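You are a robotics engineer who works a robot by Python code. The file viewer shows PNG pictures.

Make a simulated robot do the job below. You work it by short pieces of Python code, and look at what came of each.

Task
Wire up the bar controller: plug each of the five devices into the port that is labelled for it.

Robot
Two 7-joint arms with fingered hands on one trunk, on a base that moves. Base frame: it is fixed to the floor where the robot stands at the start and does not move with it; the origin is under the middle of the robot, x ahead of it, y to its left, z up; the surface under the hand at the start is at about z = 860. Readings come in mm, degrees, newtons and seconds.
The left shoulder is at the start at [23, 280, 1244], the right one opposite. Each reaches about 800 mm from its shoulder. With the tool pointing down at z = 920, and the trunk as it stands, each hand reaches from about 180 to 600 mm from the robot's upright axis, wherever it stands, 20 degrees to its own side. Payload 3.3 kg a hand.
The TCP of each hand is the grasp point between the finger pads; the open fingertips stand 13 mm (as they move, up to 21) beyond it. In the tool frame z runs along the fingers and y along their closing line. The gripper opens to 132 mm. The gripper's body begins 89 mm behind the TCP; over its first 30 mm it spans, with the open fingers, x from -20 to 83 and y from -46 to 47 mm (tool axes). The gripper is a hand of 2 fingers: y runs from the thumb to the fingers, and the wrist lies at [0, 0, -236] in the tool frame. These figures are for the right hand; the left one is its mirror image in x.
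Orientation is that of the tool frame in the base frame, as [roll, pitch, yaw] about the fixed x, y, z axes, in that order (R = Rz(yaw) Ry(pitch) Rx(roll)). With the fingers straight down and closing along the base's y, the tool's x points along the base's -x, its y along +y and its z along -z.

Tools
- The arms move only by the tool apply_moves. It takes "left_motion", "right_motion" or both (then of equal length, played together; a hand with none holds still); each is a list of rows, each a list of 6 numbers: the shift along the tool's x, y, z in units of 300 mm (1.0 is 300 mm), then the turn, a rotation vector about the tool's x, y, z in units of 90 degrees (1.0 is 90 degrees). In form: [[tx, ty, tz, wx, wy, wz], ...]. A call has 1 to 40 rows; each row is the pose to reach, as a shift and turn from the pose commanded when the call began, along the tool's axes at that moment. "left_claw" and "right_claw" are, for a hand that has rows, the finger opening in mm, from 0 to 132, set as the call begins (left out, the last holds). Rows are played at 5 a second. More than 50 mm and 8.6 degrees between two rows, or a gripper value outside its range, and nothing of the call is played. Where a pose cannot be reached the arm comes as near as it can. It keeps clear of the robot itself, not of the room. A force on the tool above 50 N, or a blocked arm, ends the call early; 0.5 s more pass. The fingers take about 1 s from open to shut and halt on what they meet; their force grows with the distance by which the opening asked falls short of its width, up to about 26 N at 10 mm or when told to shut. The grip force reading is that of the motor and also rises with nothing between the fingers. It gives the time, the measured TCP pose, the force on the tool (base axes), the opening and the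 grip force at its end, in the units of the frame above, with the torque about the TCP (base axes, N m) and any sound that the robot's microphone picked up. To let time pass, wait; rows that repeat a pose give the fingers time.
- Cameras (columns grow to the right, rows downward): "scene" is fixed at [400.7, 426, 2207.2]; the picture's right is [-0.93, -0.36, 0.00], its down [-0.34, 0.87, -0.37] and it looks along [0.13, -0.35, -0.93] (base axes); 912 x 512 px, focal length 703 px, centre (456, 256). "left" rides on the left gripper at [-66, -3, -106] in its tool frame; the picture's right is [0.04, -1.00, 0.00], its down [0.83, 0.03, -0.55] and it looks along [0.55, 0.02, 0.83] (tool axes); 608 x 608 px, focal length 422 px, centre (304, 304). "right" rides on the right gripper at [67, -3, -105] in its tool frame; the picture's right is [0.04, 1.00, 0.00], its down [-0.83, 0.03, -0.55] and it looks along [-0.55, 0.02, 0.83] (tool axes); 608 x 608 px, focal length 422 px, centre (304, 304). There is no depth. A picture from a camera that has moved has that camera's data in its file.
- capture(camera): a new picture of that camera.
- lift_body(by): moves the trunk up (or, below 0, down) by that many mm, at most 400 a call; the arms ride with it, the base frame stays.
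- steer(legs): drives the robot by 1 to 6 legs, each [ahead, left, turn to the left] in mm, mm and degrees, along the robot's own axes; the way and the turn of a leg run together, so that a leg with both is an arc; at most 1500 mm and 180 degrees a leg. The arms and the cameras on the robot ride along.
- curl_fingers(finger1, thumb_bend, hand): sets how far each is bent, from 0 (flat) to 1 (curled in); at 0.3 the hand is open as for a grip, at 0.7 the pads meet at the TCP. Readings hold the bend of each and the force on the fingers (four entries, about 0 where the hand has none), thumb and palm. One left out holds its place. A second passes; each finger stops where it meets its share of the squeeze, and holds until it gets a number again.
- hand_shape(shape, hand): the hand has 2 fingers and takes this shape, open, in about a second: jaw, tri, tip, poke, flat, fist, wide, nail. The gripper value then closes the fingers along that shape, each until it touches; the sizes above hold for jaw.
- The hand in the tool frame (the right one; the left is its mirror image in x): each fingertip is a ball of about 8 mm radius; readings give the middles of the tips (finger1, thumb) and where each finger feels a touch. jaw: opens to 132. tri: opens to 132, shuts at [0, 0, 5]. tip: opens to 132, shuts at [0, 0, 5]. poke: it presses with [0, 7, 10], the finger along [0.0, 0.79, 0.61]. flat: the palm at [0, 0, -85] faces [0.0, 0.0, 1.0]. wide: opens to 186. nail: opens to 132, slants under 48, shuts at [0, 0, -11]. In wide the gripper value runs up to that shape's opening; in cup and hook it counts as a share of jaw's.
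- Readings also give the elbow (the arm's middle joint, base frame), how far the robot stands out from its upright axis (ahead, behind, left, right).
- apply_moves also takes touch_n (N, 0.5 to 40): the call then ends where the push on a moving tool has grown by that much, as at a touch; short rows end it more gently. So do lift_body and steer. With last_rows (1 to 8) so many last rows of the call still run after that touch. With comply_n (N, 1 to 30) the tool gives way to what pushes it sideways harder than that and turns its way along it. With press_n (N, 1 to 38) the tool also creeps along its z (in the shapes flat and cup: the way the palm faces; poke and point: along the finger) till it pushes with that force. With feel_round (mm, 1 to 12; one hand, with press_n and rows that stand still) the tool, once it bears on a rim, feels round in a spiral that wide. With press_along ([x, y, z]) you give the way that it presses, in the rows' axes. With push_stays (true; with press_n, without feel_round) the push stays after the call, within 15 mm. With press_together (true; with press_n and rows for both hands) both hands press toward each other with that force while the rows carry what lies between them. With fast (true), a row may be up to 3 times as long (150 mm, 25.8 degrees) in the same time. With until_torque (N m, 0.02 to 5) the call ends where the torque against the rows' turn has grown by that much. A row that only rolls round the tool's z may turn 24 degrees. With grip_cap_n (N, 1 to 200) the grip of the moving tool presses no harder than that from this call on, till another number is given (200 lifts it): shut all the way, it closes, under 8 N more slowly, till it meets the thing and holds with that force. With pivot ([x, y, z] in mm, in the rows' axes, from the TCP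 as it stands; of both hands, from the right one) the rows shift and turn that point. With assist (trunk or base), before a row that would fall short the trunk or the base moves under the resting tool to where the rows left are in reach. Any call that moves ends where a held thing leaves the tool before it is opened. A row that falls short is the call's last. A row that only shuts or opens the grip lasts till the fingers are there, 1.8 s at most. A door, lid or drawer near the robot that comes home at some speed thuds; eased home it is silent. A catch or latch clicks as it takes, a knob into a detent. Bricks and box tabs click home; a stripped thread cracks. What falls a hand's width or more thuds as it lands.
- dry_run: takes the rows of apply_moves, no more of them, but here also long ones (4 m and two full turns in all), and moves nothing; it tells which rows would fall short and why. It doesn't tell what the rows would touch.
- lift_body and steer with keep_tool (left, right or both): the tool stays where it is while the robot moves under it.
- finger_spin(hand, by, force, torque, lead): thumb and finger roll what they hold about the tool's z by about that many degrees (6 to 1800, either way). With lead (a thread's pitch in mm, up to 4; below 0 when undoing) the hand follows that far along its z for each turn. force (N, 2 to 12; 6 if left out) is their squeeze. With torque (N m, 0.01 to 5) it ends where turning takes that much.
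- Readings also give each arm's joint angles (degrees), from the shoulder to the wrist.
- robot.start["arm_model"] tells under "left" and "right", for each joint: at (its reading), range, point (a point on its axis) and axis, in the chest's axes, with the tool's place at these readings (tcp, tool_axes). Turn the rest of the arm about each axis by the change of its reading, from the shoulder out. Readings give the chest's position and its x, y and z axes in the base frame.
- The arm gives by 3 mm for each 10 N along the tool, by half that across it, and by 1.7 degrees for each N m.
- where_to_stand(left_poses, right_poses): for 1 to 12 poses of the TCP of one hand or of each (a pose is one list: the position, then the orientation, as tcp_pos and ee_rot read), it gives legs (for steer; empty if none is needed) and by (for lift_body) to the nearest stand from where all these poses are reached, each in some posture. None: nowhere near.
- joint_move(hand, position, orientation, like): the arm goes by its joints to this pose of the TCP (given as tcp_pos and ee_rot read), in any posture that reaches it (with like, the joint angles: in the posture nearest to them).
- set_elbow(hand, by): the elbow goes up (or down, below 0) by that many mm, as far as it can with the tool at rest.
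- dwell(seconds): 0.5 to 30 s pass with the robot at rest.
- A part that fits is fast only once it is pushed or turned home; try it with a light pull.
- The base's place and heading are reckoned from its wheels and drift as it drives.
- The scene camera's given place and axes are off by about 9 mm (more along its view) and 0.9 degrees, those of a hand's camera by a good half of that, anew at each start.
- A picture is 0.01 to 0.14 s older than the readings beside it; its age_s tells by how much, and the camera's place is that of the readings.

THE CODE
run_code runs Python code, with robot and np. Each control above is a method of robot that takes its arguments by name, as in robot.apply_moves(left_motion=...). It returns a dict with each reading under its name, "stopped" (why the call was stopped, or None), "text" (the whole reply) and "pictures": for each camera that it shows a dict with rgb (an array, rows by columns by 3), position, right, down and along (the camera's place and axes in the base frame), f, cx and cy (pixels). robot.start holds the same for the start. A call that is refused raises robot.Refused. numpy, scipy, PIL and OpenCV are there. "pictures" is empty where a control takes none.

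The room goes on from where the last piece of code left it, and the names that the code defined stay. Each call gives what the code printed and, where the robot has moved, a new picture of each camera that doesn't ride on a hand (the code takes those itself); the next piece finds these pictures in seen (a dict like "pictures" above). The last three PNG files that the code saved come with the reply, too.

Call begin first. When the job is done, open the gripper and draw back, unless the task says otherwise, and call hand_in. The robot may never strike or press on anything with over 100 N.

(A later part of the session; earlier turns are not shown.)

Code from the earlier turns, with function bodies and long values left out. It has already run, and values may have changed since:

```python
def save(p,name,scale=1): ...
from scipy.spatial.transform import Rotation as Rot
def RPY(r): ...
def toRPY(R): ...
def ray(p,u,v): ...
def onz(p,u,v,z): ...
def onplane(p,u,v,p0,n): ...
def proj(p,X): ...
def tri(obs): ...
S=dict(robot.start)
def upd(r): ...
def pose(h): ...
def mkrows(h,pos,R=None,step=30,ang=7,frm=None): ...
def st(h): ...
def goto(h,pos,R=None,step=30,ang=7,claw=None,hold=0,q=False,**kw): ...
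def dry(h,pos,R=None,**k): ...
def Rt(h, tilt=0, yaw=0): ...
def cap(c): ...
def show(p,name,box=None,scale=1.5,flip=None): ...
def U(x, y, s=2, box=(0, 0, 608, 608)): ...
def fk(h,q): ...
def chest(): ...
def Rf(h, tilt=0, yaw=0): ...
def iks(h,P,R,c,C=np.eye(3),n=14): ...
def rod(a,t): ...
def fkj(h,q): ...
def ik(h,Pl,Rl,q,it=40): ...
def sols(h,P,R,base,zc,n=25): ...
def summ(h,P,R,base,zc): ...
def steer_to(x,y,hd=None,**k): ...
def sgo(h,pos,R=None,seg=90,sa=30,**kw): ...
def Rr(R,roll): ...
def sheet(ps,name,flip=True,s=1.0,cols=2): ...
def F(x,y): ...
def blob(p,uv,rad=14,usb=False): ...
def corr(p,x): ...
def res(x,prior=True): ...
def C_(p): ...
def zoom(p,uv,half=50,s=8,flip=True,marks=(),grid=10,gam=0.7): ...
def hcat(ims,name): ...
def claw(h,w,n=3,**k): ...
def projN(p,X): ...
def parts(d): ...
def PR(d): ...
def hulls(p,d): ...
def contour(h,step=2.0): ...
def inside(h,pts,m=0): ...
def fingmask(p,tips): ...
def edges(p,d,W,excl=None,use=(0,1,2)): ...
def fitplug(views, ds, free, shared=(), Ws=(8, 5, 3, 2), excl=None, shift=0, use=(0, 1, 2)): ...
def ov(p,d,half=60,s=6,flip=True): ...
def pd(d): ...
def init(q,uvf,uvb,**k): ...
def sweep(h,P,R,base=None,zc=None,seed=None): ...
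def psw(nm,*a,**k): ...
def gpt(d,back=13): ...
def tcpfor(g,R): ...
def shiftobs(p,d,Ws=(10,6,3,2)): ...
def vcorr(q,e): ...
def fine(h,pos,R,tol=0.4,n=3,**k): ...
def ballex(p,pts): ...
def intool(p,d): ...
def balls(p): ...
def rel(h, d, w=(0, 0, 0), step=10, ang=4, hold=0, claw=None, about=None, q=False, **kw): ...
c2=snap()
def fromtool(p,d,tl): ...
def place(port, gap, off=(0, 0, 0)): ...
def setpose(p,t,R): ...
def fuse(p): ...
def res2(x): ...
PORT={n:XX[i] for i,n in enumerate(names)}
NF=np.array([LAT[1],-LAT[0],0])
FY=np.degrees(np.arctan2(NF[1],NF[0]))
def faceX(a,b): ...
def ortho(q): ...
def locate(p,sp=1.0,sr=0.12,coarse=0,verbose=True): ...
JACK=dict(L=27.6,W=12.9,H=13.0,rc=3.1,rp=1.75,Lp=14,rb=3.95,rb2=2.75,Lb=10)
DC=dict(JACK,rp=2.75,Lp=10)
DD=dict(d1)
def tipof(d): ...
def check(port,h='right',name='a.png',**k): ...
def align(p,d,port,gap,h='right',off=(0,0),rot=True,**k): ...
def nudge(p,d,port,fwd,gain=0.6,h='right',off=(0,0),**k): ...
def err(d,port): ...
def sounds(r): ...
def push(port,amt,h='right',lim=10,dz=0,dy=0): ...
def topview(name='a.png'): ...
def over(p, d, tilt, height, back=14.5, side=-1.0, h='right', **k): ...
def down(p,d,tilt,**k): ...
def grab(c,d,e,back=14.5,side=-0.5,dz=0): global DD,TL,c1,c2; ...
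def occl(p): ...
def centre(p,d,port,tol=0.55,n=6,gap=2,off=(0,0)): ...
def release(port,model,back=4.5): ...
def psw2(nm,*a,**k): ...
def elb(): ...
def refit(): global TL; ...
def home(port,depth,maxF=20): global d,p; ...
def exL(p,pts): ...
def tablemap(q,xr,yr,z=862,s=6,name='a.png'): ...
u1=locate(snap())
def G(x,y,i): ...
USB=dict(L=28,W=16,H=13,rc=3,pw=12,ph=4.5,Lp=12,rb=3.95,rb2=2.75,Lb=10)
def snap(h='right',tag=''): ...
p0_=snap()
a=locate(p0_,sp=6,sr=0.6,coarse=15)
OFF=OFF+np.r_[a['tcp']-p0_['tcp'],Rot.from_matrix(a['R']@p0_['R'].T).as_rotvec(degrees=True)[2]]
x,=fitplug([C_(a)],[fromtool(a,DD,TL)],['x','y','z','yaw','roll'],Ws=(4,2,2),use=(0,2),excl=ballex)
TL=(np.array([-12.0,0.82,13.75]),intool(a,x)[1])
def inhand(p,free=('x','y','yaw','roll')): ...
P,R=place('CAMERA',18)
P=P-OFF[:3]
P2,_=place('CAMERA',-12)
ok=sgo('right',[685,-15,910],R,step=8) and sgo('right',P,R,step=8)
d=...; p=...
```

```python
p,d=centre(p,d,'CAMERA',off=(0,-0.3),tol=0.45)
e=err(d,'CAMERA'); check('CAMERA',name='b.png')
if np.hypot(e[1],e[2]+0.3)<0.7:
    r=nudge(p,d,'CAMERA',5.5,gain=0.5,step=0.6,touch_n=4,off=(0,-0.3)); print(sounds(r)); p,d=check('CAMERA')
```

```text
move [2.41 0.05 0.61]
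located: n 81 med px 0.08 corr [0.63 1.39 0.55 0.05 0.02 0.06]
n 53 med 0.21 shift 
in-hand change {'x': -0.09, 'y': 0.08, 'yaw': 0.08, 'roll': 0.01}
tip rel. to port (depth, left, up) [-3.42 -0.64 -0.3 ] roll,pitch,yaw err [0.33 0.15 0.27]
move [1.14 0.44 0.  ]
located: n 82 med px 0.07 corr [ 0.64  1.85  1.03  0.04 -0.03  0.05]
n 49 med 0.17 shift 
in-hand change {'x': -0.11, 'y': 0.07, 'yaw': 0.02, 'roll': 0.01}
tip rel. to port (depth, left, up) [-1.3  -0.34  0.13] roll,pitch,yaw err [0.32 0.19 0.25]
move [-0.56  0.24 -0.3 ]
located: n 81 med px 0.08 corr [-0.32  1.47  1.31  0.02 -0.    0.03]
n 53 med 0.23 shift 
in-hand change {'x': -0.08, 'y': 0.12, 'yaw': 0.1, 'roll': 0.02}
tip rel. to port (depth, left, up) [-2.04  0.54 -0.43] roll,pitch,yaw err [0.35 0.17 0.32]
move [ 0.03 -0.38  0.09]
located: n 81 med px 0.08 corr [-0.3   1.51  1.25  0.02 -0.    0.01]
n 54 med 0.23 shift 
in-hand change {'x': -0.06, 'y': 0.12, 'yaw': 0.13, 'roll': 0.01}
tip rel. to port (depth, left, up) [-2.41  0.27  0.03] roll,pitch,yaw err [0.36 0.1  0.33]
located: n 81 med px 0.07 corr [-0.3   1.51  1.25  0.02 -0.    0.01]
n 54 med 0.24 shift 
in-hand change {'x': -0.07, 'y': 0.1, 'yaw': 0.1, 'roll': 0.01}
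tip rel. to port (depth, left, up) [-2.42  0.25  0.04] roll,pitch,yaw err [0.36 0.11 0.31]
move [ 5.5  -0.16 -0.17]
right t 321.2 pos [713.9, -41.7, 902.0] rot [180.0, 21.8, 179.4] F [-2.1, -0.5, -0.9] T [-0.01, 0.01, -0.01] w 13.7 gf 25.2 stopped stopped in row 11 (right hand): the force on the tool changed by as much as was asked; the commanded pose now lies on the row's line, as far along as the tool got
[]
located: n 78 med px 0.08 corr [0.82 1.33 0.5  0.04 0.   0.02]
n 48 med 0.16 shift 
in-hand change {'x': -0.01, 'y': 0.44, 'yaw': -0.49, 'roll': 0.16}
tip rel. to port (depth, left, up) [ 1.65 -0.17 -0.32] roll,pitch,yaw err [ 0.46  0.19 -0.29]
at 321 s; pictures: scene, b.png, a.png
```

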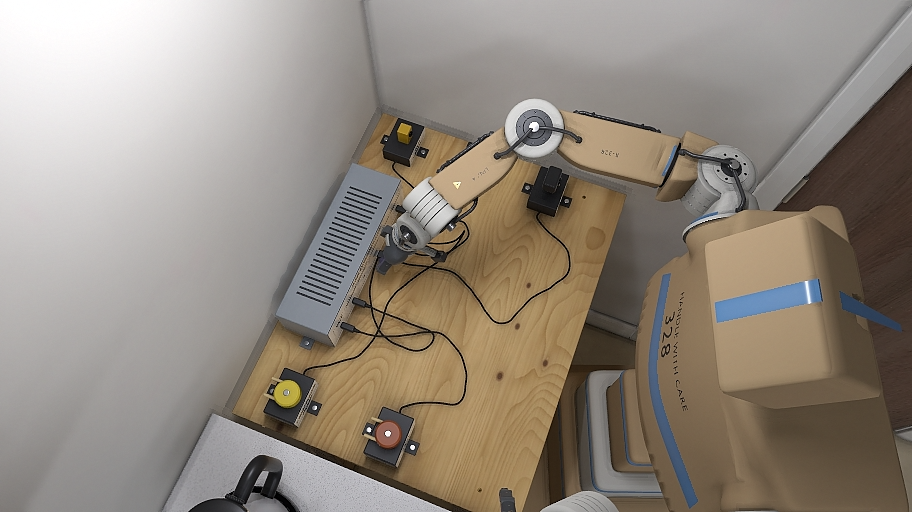

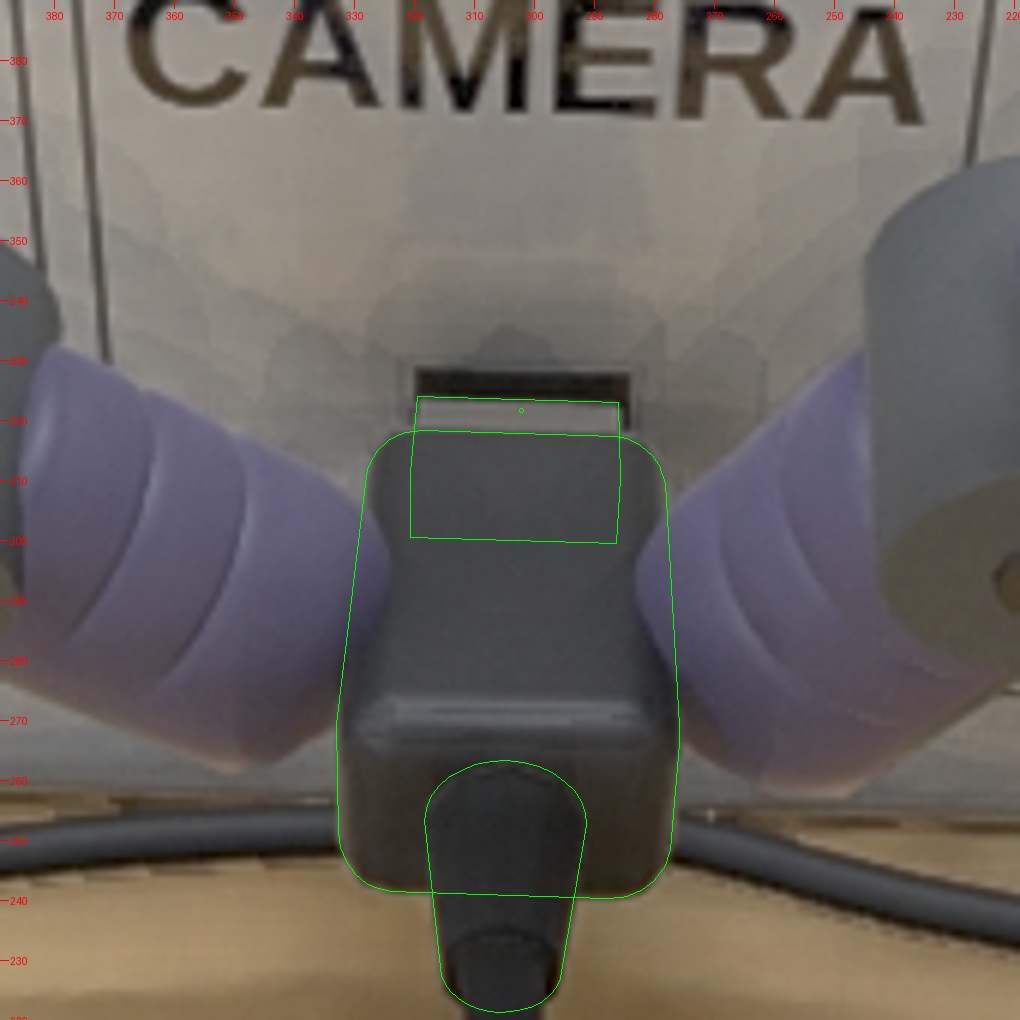

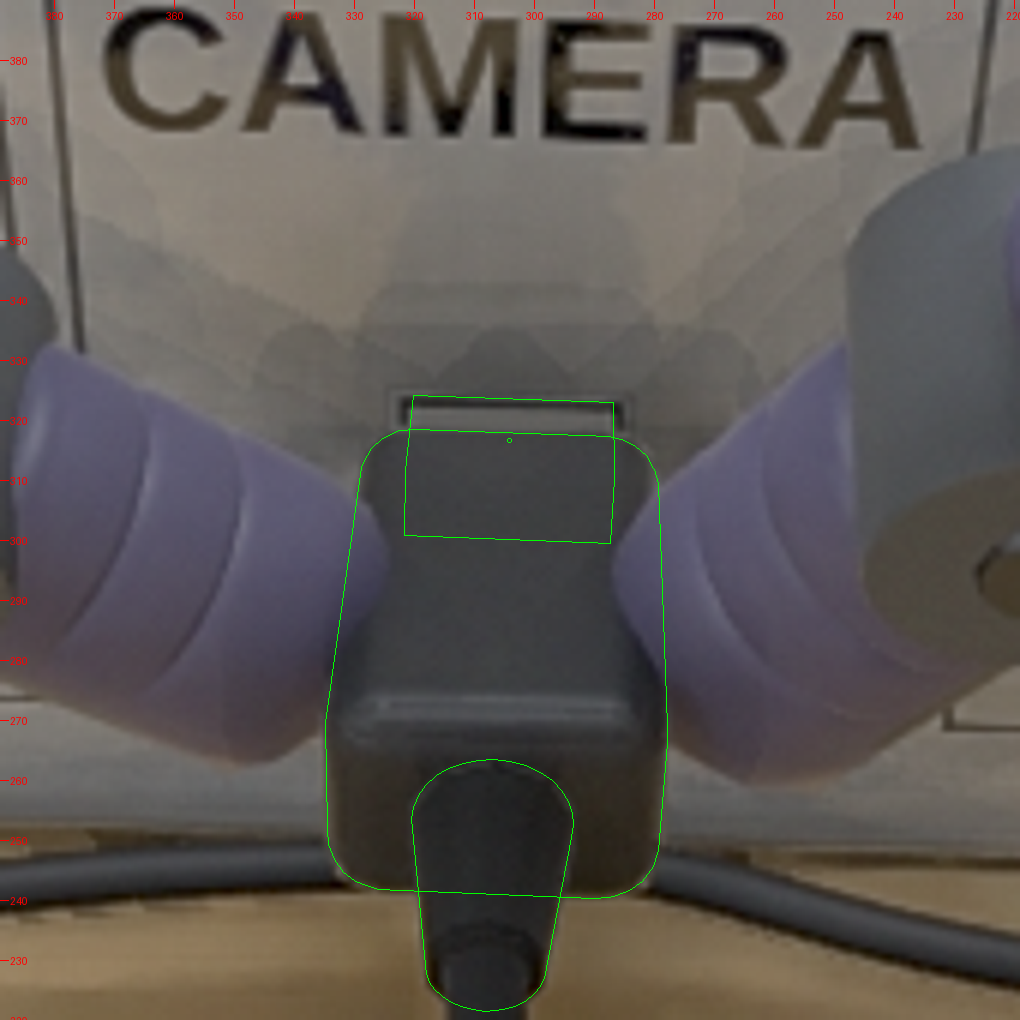

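```python
S.pop('heard',None)
p,d=push('CAMERA',4.5,lim=11); print(S['right_mean force'] if 'right_mean force' in S else '')
```

```text
right t 323.4 pos [715.8, -41.3, 900.8] rot [-180.0, 21.7, 179.3] F [-7.5, 0.2, 1.8] T [0.0, 0.0, -0.02] w 13.9 gf 25.3 stopped None
[24.0, 0.1, 0.1, 0.0, 24.7, 0.0] [] ['left_mean force', 'right_mean force', 'right_touch', "right joints allow a turn about the tool's z of"]
located: n 79 med px 0.09 corr [0.79 1.   1.15 0.04 0.01 0.06]
n 46 med 0.23 shift 
in-hand change {'x': -0.24, 'y': 0.27, 'yaw': -1.01, 'roll': 1.05}
tip rel. to port (depth, left, up) [ 3.31 -0.37 -0.77] roll,pitch,yaw err [ 1.33  0.3  -0.83]
[-7.95, -0.27, 1.11]
at 323 s; pictures: scene, a.png
```

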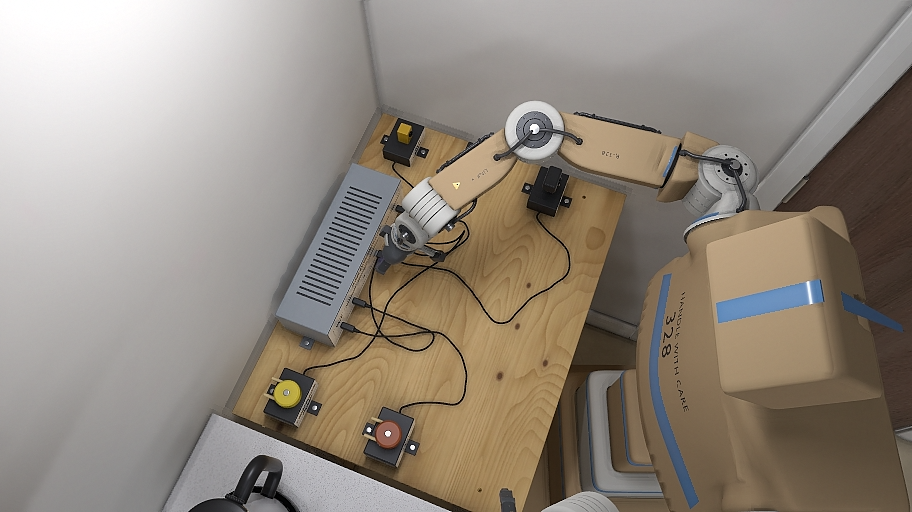

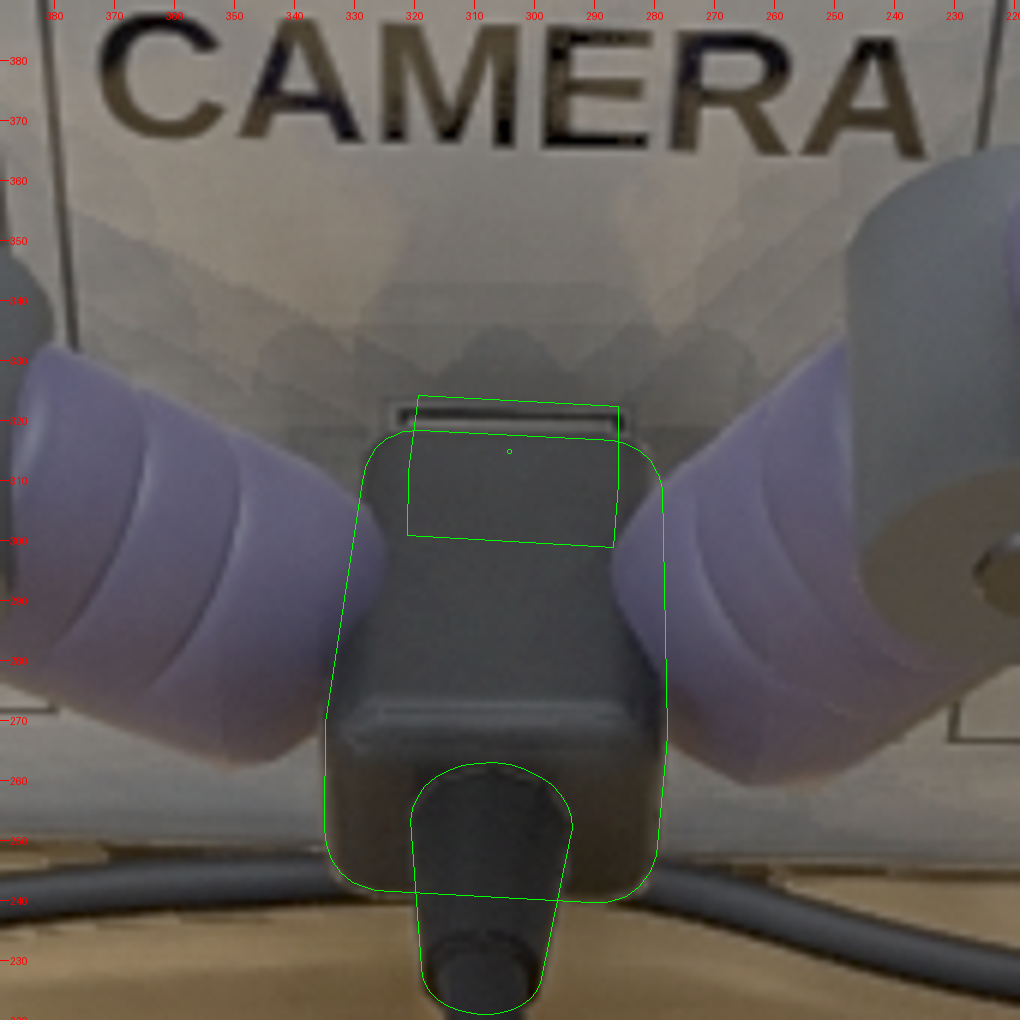

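```python
p,d=push('CAMERA',3.5,lim=9,dz=0.5); print(S['right_mean force'])
if 'heard' not in S and not S['stopped'] and err(d,'CAMERA')[0]>5:
    p,d=push('CAMERA',3.0,lim=8,dz=float(np.clip(-err(d,'CAMERA')[2]-0.3,-.6,.6))); print(S['right_mean force'])
```

```text
right t 325.4 pos [719.9, -42.2, 903.1] rot [-180.0, 21.6, 179.4] F [-8.4, 0.5, 1.0] T [0.01, 0.06, 0.05] w 14.0 gf 25.8 stopped None
[25.0, 0.0, 0.0, 0.0, 24.6, 0.1] [] ['left_mean force', 'right_mean force', 'right_touch', "right joints allow a turn about the tool's z of"]
located: n 80 med px 0.09 corr [ 0.71  1.67 -0.11  0.06 -0.03  0.04]
n 43 med 0.23 shift 
in-hand change {'x': -0.11, 'y': 0.6, 'yaw': -0.37, 'roll': -0.69}
tip rel. to port (depth, left, up) [7.16 0.   0.23] roll,pitch,yaw err [-0.39  0.39 -0.05]
[-9.05, 0.31, 0.65]
right t 327.2 pos [722.6, -41.9, 901.7] rot [-180.0, 21.6, 179.4] F [-9.3, 0.3, 0.4] T [-0.02, 0.06, -0.01] w 13.9 gf 26.0 stopped None
[25.4, 0.1, 0.0, 0.1, 24.9, 0.1] ['heard: snap'] ['left_mean force', 'right_mean force', 'right_touch', "right joints allow a turn about the tool's z of", 'heard']
located: n 80 med px 0.09 corr [-0.26  1.25  0.49  0.06  0.    0.12]
n 43 med 0.13 shift 
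in-hand change {'x': -0.26, 'y': 0.59, 'yaw': -0.26, 'roll': -0.69}
tip rel. to port (depth, left, up) [ 8.84 -0.01 -0.39] roll,pitch,yaw err [-0.34  0.43  0.09]
[-9.43, 0.42, 1.2]
at 327 s; pictures: scene, a.png
```

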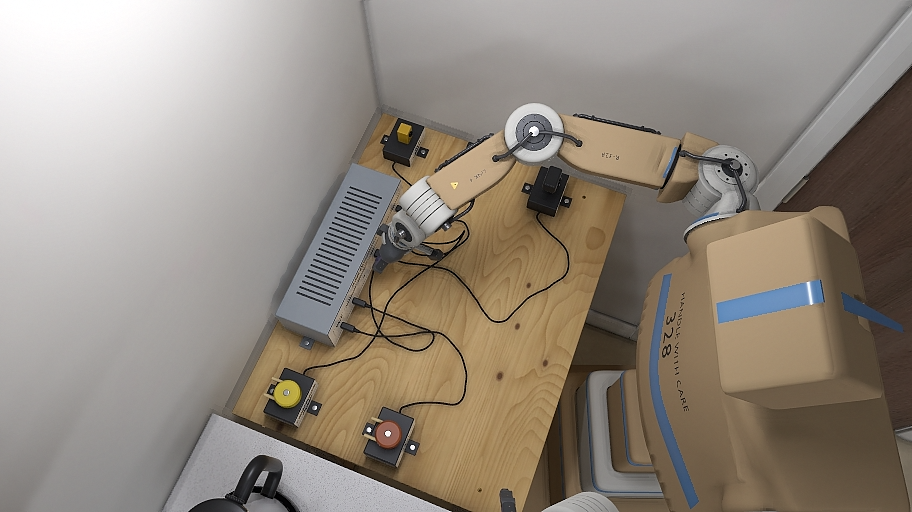

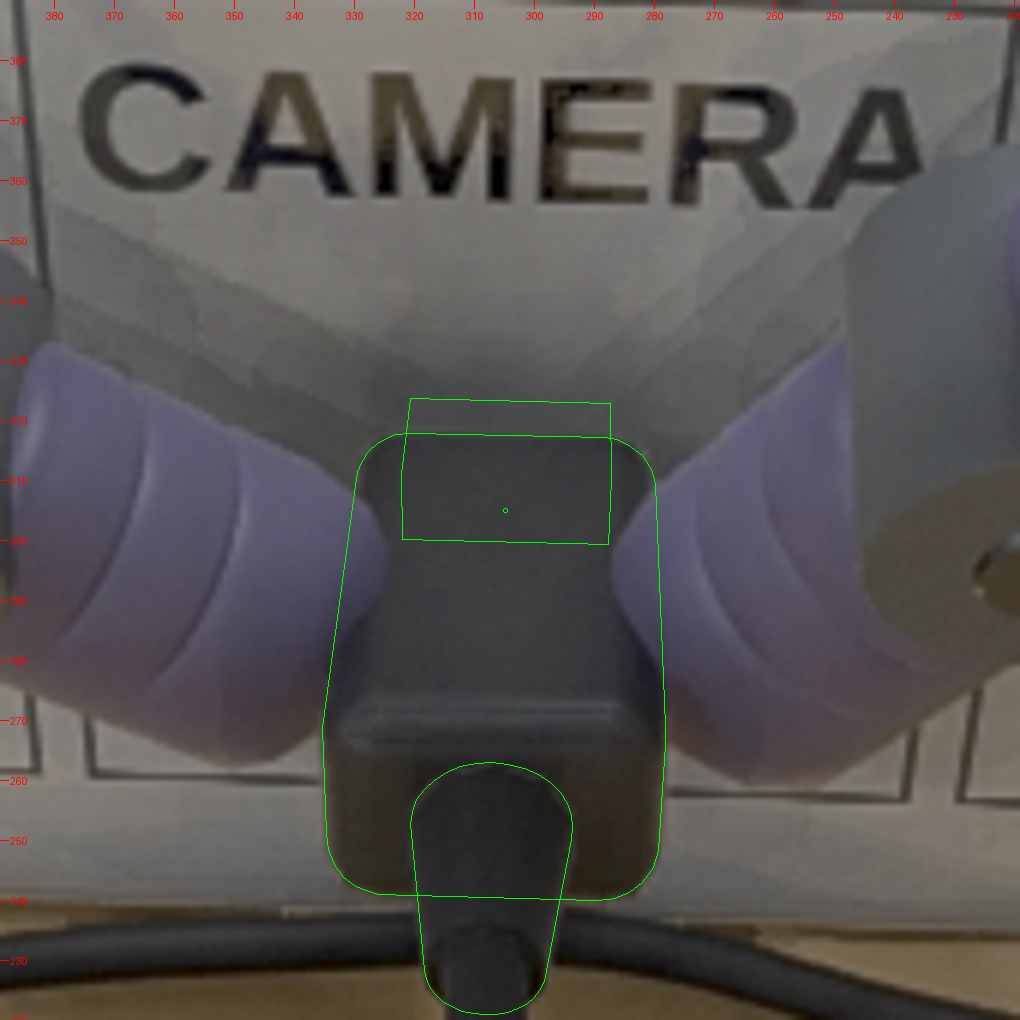

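```python
rel('right',-NF*3.5,step=1.5,hold=2)
claw('right',27,n=4)
rel('right',[-12,0,30],step=8,hold=1)
p=locate(snap()); show(p,'a.png',flip=True)
def seat(p,port,model,free=('x','y')):
    df=dict(model,x=PORT[port][0],y=PORT[port][1],z=PORT[port][2],roll=0,pitch=0,yaw=FY)
    d2,=fitplug([C_(q) for q in p],[df],list(free),Ws=(4,2),excl=ballex,use=(0,2)); print(port,{k:round(float(d2[k]-df[k]),2) for k in free}); return df
df=seat([p],'CAMERA',USB); ov(C_(p),df,70,6).save('b.png')
sgo('right',[700,-25,1010],Rt('right',18,0),step=15)
```

```text
right t 328.3 pos [722.2, -41.7, 901.4] rot [180.0, 21.7, 179.4] F [-3.9, -0.9, 0.6] T [0.03, -0.02, 0.03] w 13.9 gf 26.0 stopped None
claw 27 28.8 [[0.5, 20.7, 4.7], [0.6, -22.2, 3.3]] [0.62, 0.61] gf 0.0 [0.0, 0.0, 0.0, 0.1, 0.0, 0.0] None
right t 331.7 pos [710.1, -41.9, 932.1] rot [179.9, 21.8, 179.3] F [0.5, 0.3, -0.8] T [0.01, 0.02, -0.01] w 28.8 gf 0.0 stopped None
located: n 77 med px 0.09 corr [ 0.53  0.87  0.15 -0.   -0.04  0.05]
n 85 med 0.14 shift 
CAMERA {'x': -0.05, 'y': -0.02}
right [699.0, -24.5, 1009.6] [-179.9, 18.2, 180.0] elbow [479.4, -185.4, 1320.7] q [108.8, 19.6, -114.5, 67.3, -72.5, 5.6, 68.4]
at 333 s; pictures: scene, a.png, b.png
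```

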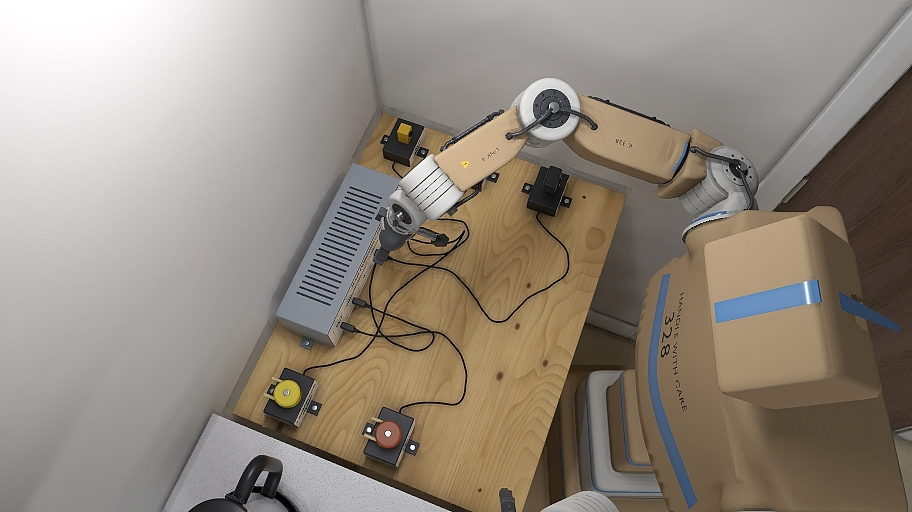

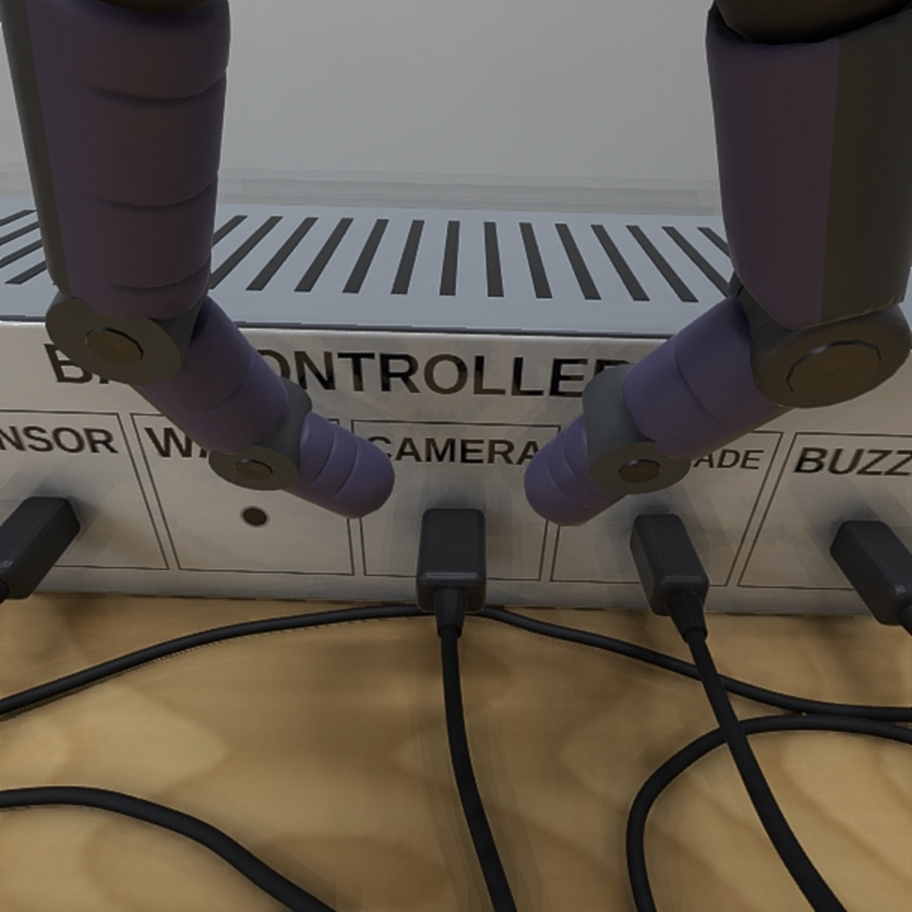

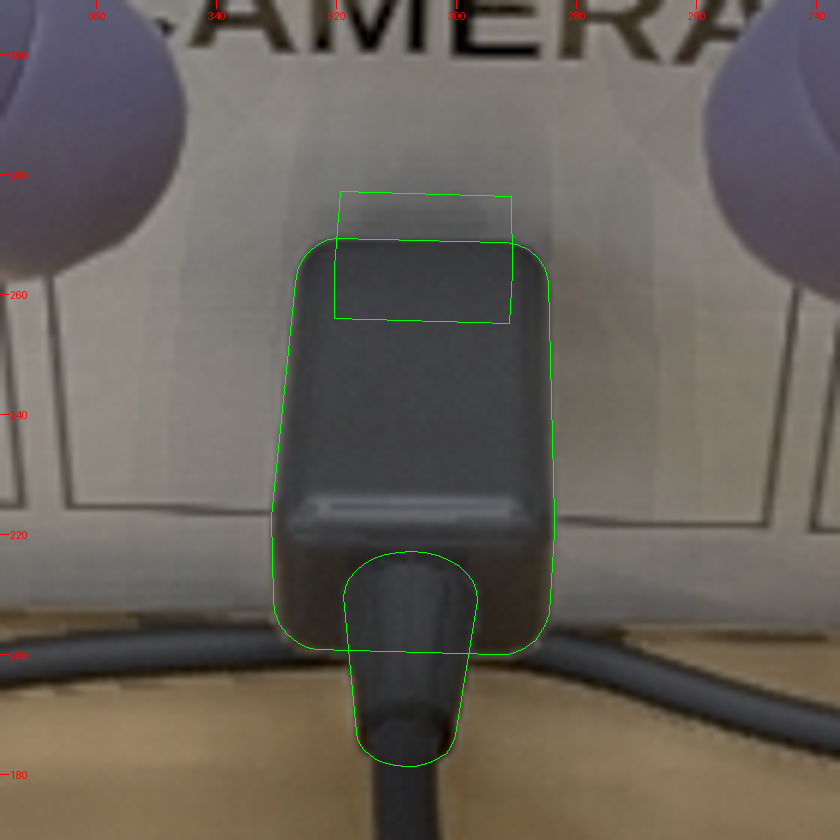

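```python
sgo('right',[660,-15,1020],Rt('right',12,0))
claw('right',132,n=6)
f1=locate(snap())
sgo('right',[600,10,1010],Rt('right',22,0))
upd(robot.dwell(seconds=3)); f2=locate(snap())
MOD=dict(TEA=DC,SENSOR=JACK,CAMERA=USB,LEMONADE=DC,BUZZER=JACK)
for n,m in MOD.items(): seat([f1,f2,u1] if n=='LEMONADE' else [f1,f2],n,m,free=('x','y','pitch'))
show(f1,'a.png',(0,150,608,400),2.6,True); show(f2,'b.png',flip=True,scale=2)
```

```text
right [660.8, -14.0, 1020.9] [-179.9, 11.8, 179.9] elbow [475.2, -180.4, 1342.1] q [112.1, 18.0, -115.6, 70.0, -75.3, 14.0, 71.6]
claw 132 131.5 [[0.5, 73.7, 5.2], [0.4, -74.9, 4.2]] [0.3, 0.3] gf 0.1 [0.1, 0.0, 0.1, 0.0, 0.0, 0.1] None
located: n 175 med px 0.06 corr [ 0.34  0.17  0.19  0.08 -0.02  0.09]
right [598.4, 11.3, 1009.2] [179.4, 22.2, -179.9] elbow [468.1, -184.3, 1356.4] q [115.1, 18.5, -115.1, 100.7, -72.7, -2.6, 100.5]
located: n 189 med px 0.05 corr [ 0.45  0.29  0.03  0.04 -0.05  0.  ]
n 106 med 0.25 shift 
TEA {'x': -0.01, 'y': -0.04, 'pitch': 0.01}
n 101 med 0.25 shift 
SENSOR {'x': -0.03, 'y': 0.09, 'pitch': -0.03}
n 98 med 0.23 shift 
CAMERA {'x': 0.05, 'y': -0.07, 'pitch': -0.08}
n 155 med 0.33 shift 
LEMONADE {'x': 0.37, 'y': -0.19, 'pitch': 2.29}
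n 94 med 0.27 shift 
BUZZER {'x': -0.08, 'y': -0.34, 'pitch': 0.24}
at 341 s; pictures: scene, a.png, b.png
```

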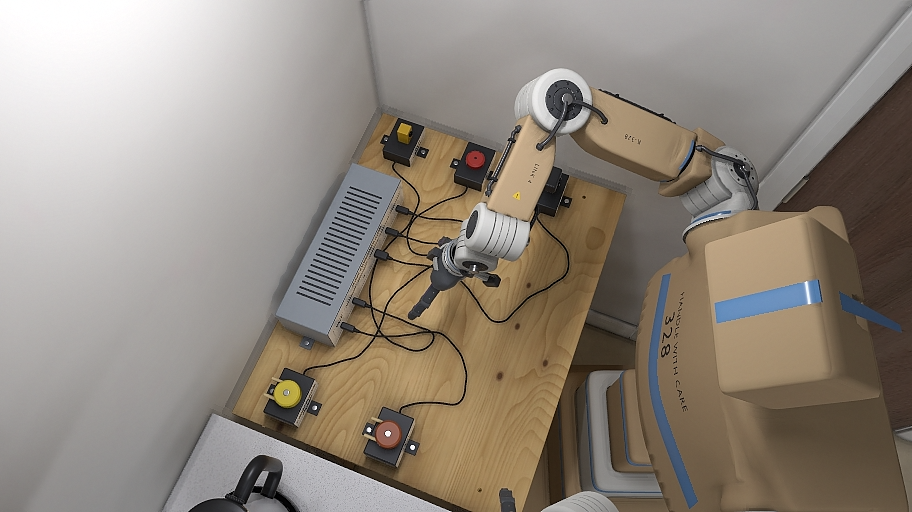

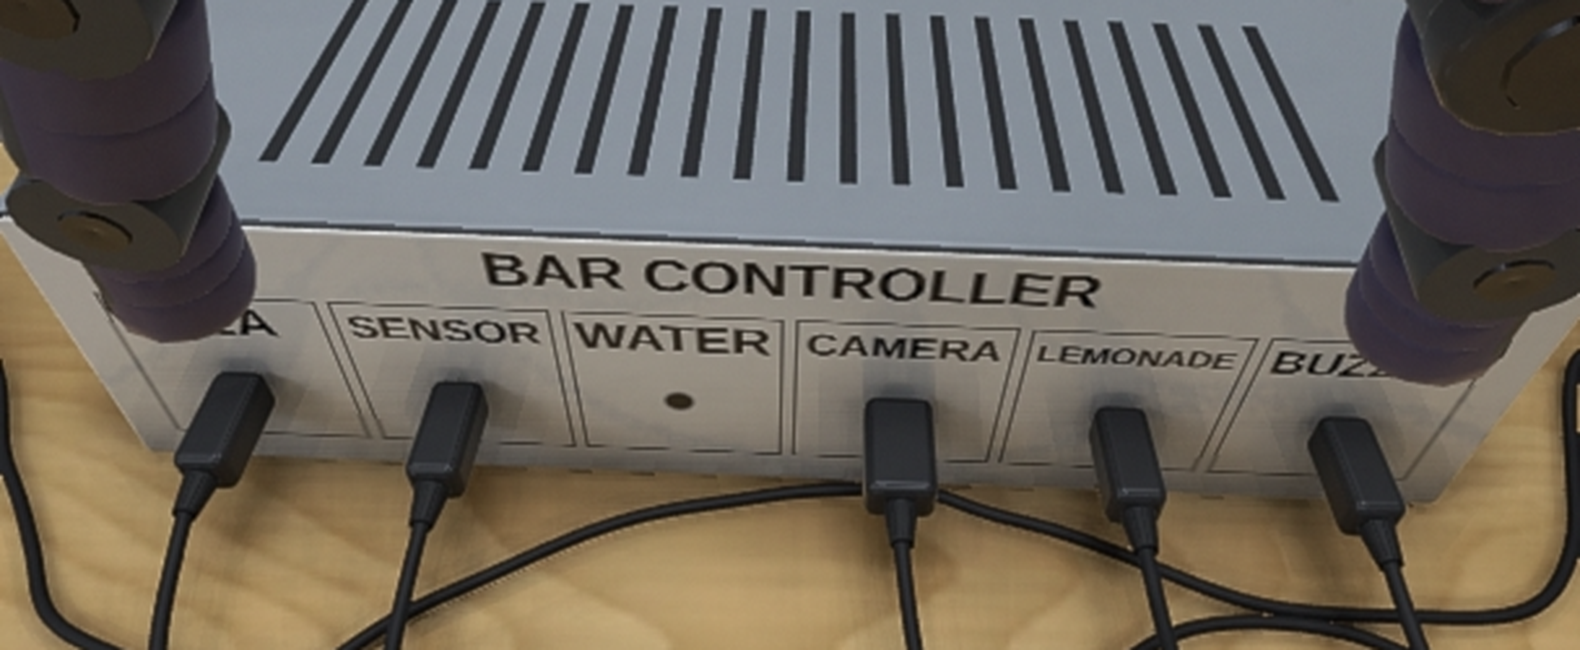

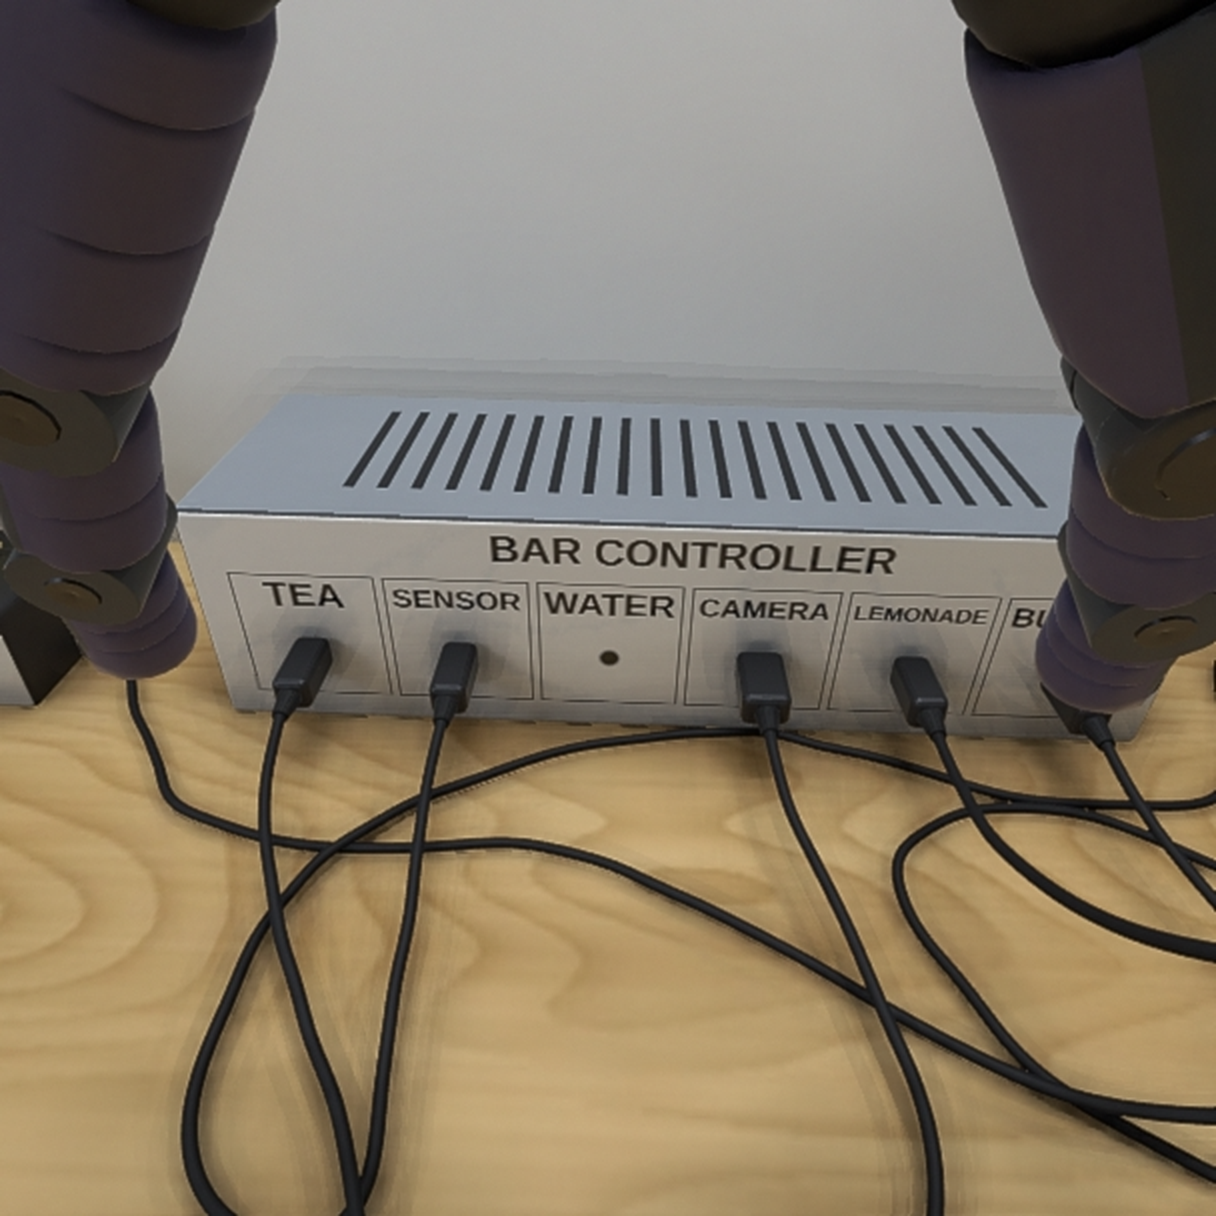

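```python
sgo('right',[520,60,1120],Rt('right',5,10))
upd(robot.dwell(seconds=3)); f3=locate(snap()); show(f3,'a.png',flip=True,scale=2)
for n,m in MOD.items():
    try: seat([f3],n,m)
    except Exception as ex: print(n,'hidden')
```

```text
right [521.9, 57.7, 1117.9] [-179.9, 5.1, -170.0] elbow [413.3, -152.7, 1438.8] q [133.3, 8.2, -117.1, 89.2, -70.9, 36.9, 88.5]
located: n 162 med px 0.06 corr [-0.1  -0.6   0.73 -0.05 -0.01 -0.05]
n 30 med 0.2 shift 
TEA {'x': -0.18, 'y': -0.15}
n 32 med 0.25 shift 
SENSOR {'x': 0.24, 'y': 0.19}
n 31 med 0.22 shift 
CAMERA {'x': 0.39, 'y': 0.09}
n 34 med 0.26 shift 
LEMONADE {'x': 0.54, 'y': -0.4}
BUZZER hidden
at 346 s; pictures: scene, a.png
```

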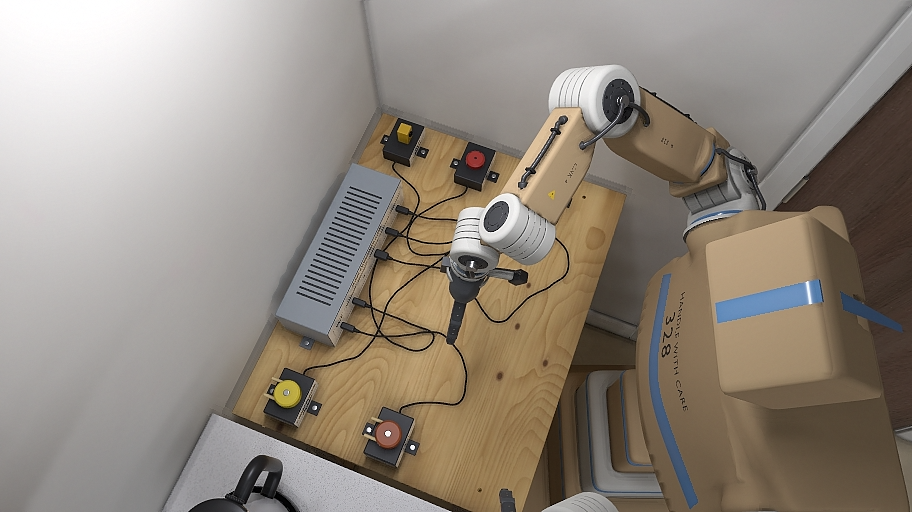

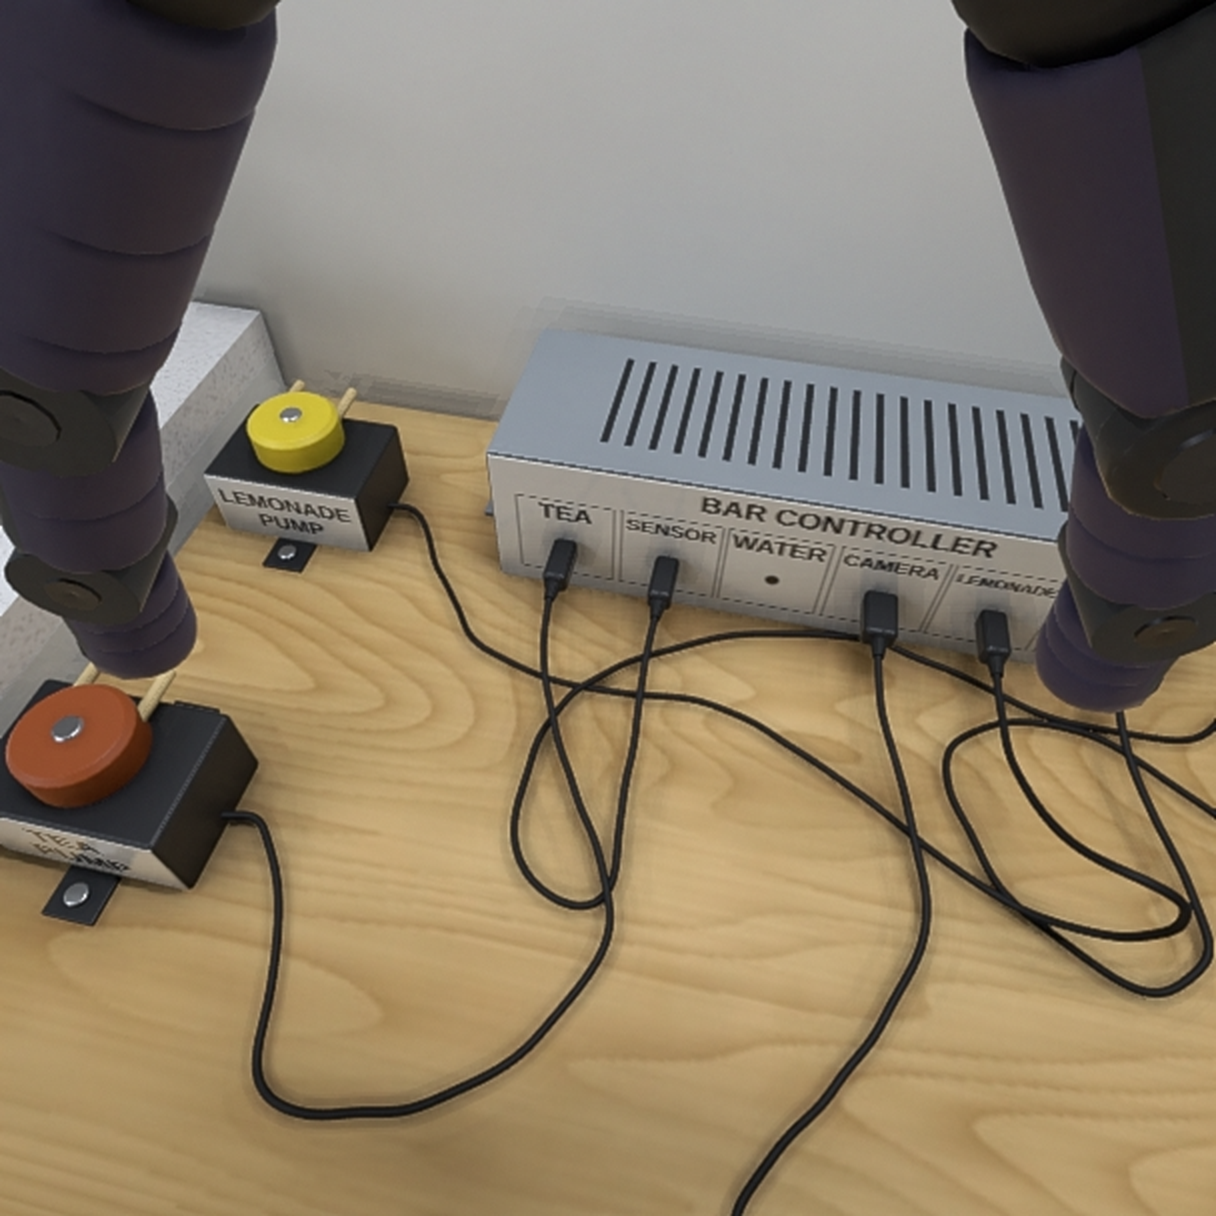

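Request:
hand_in()

```text
Handed in.
```

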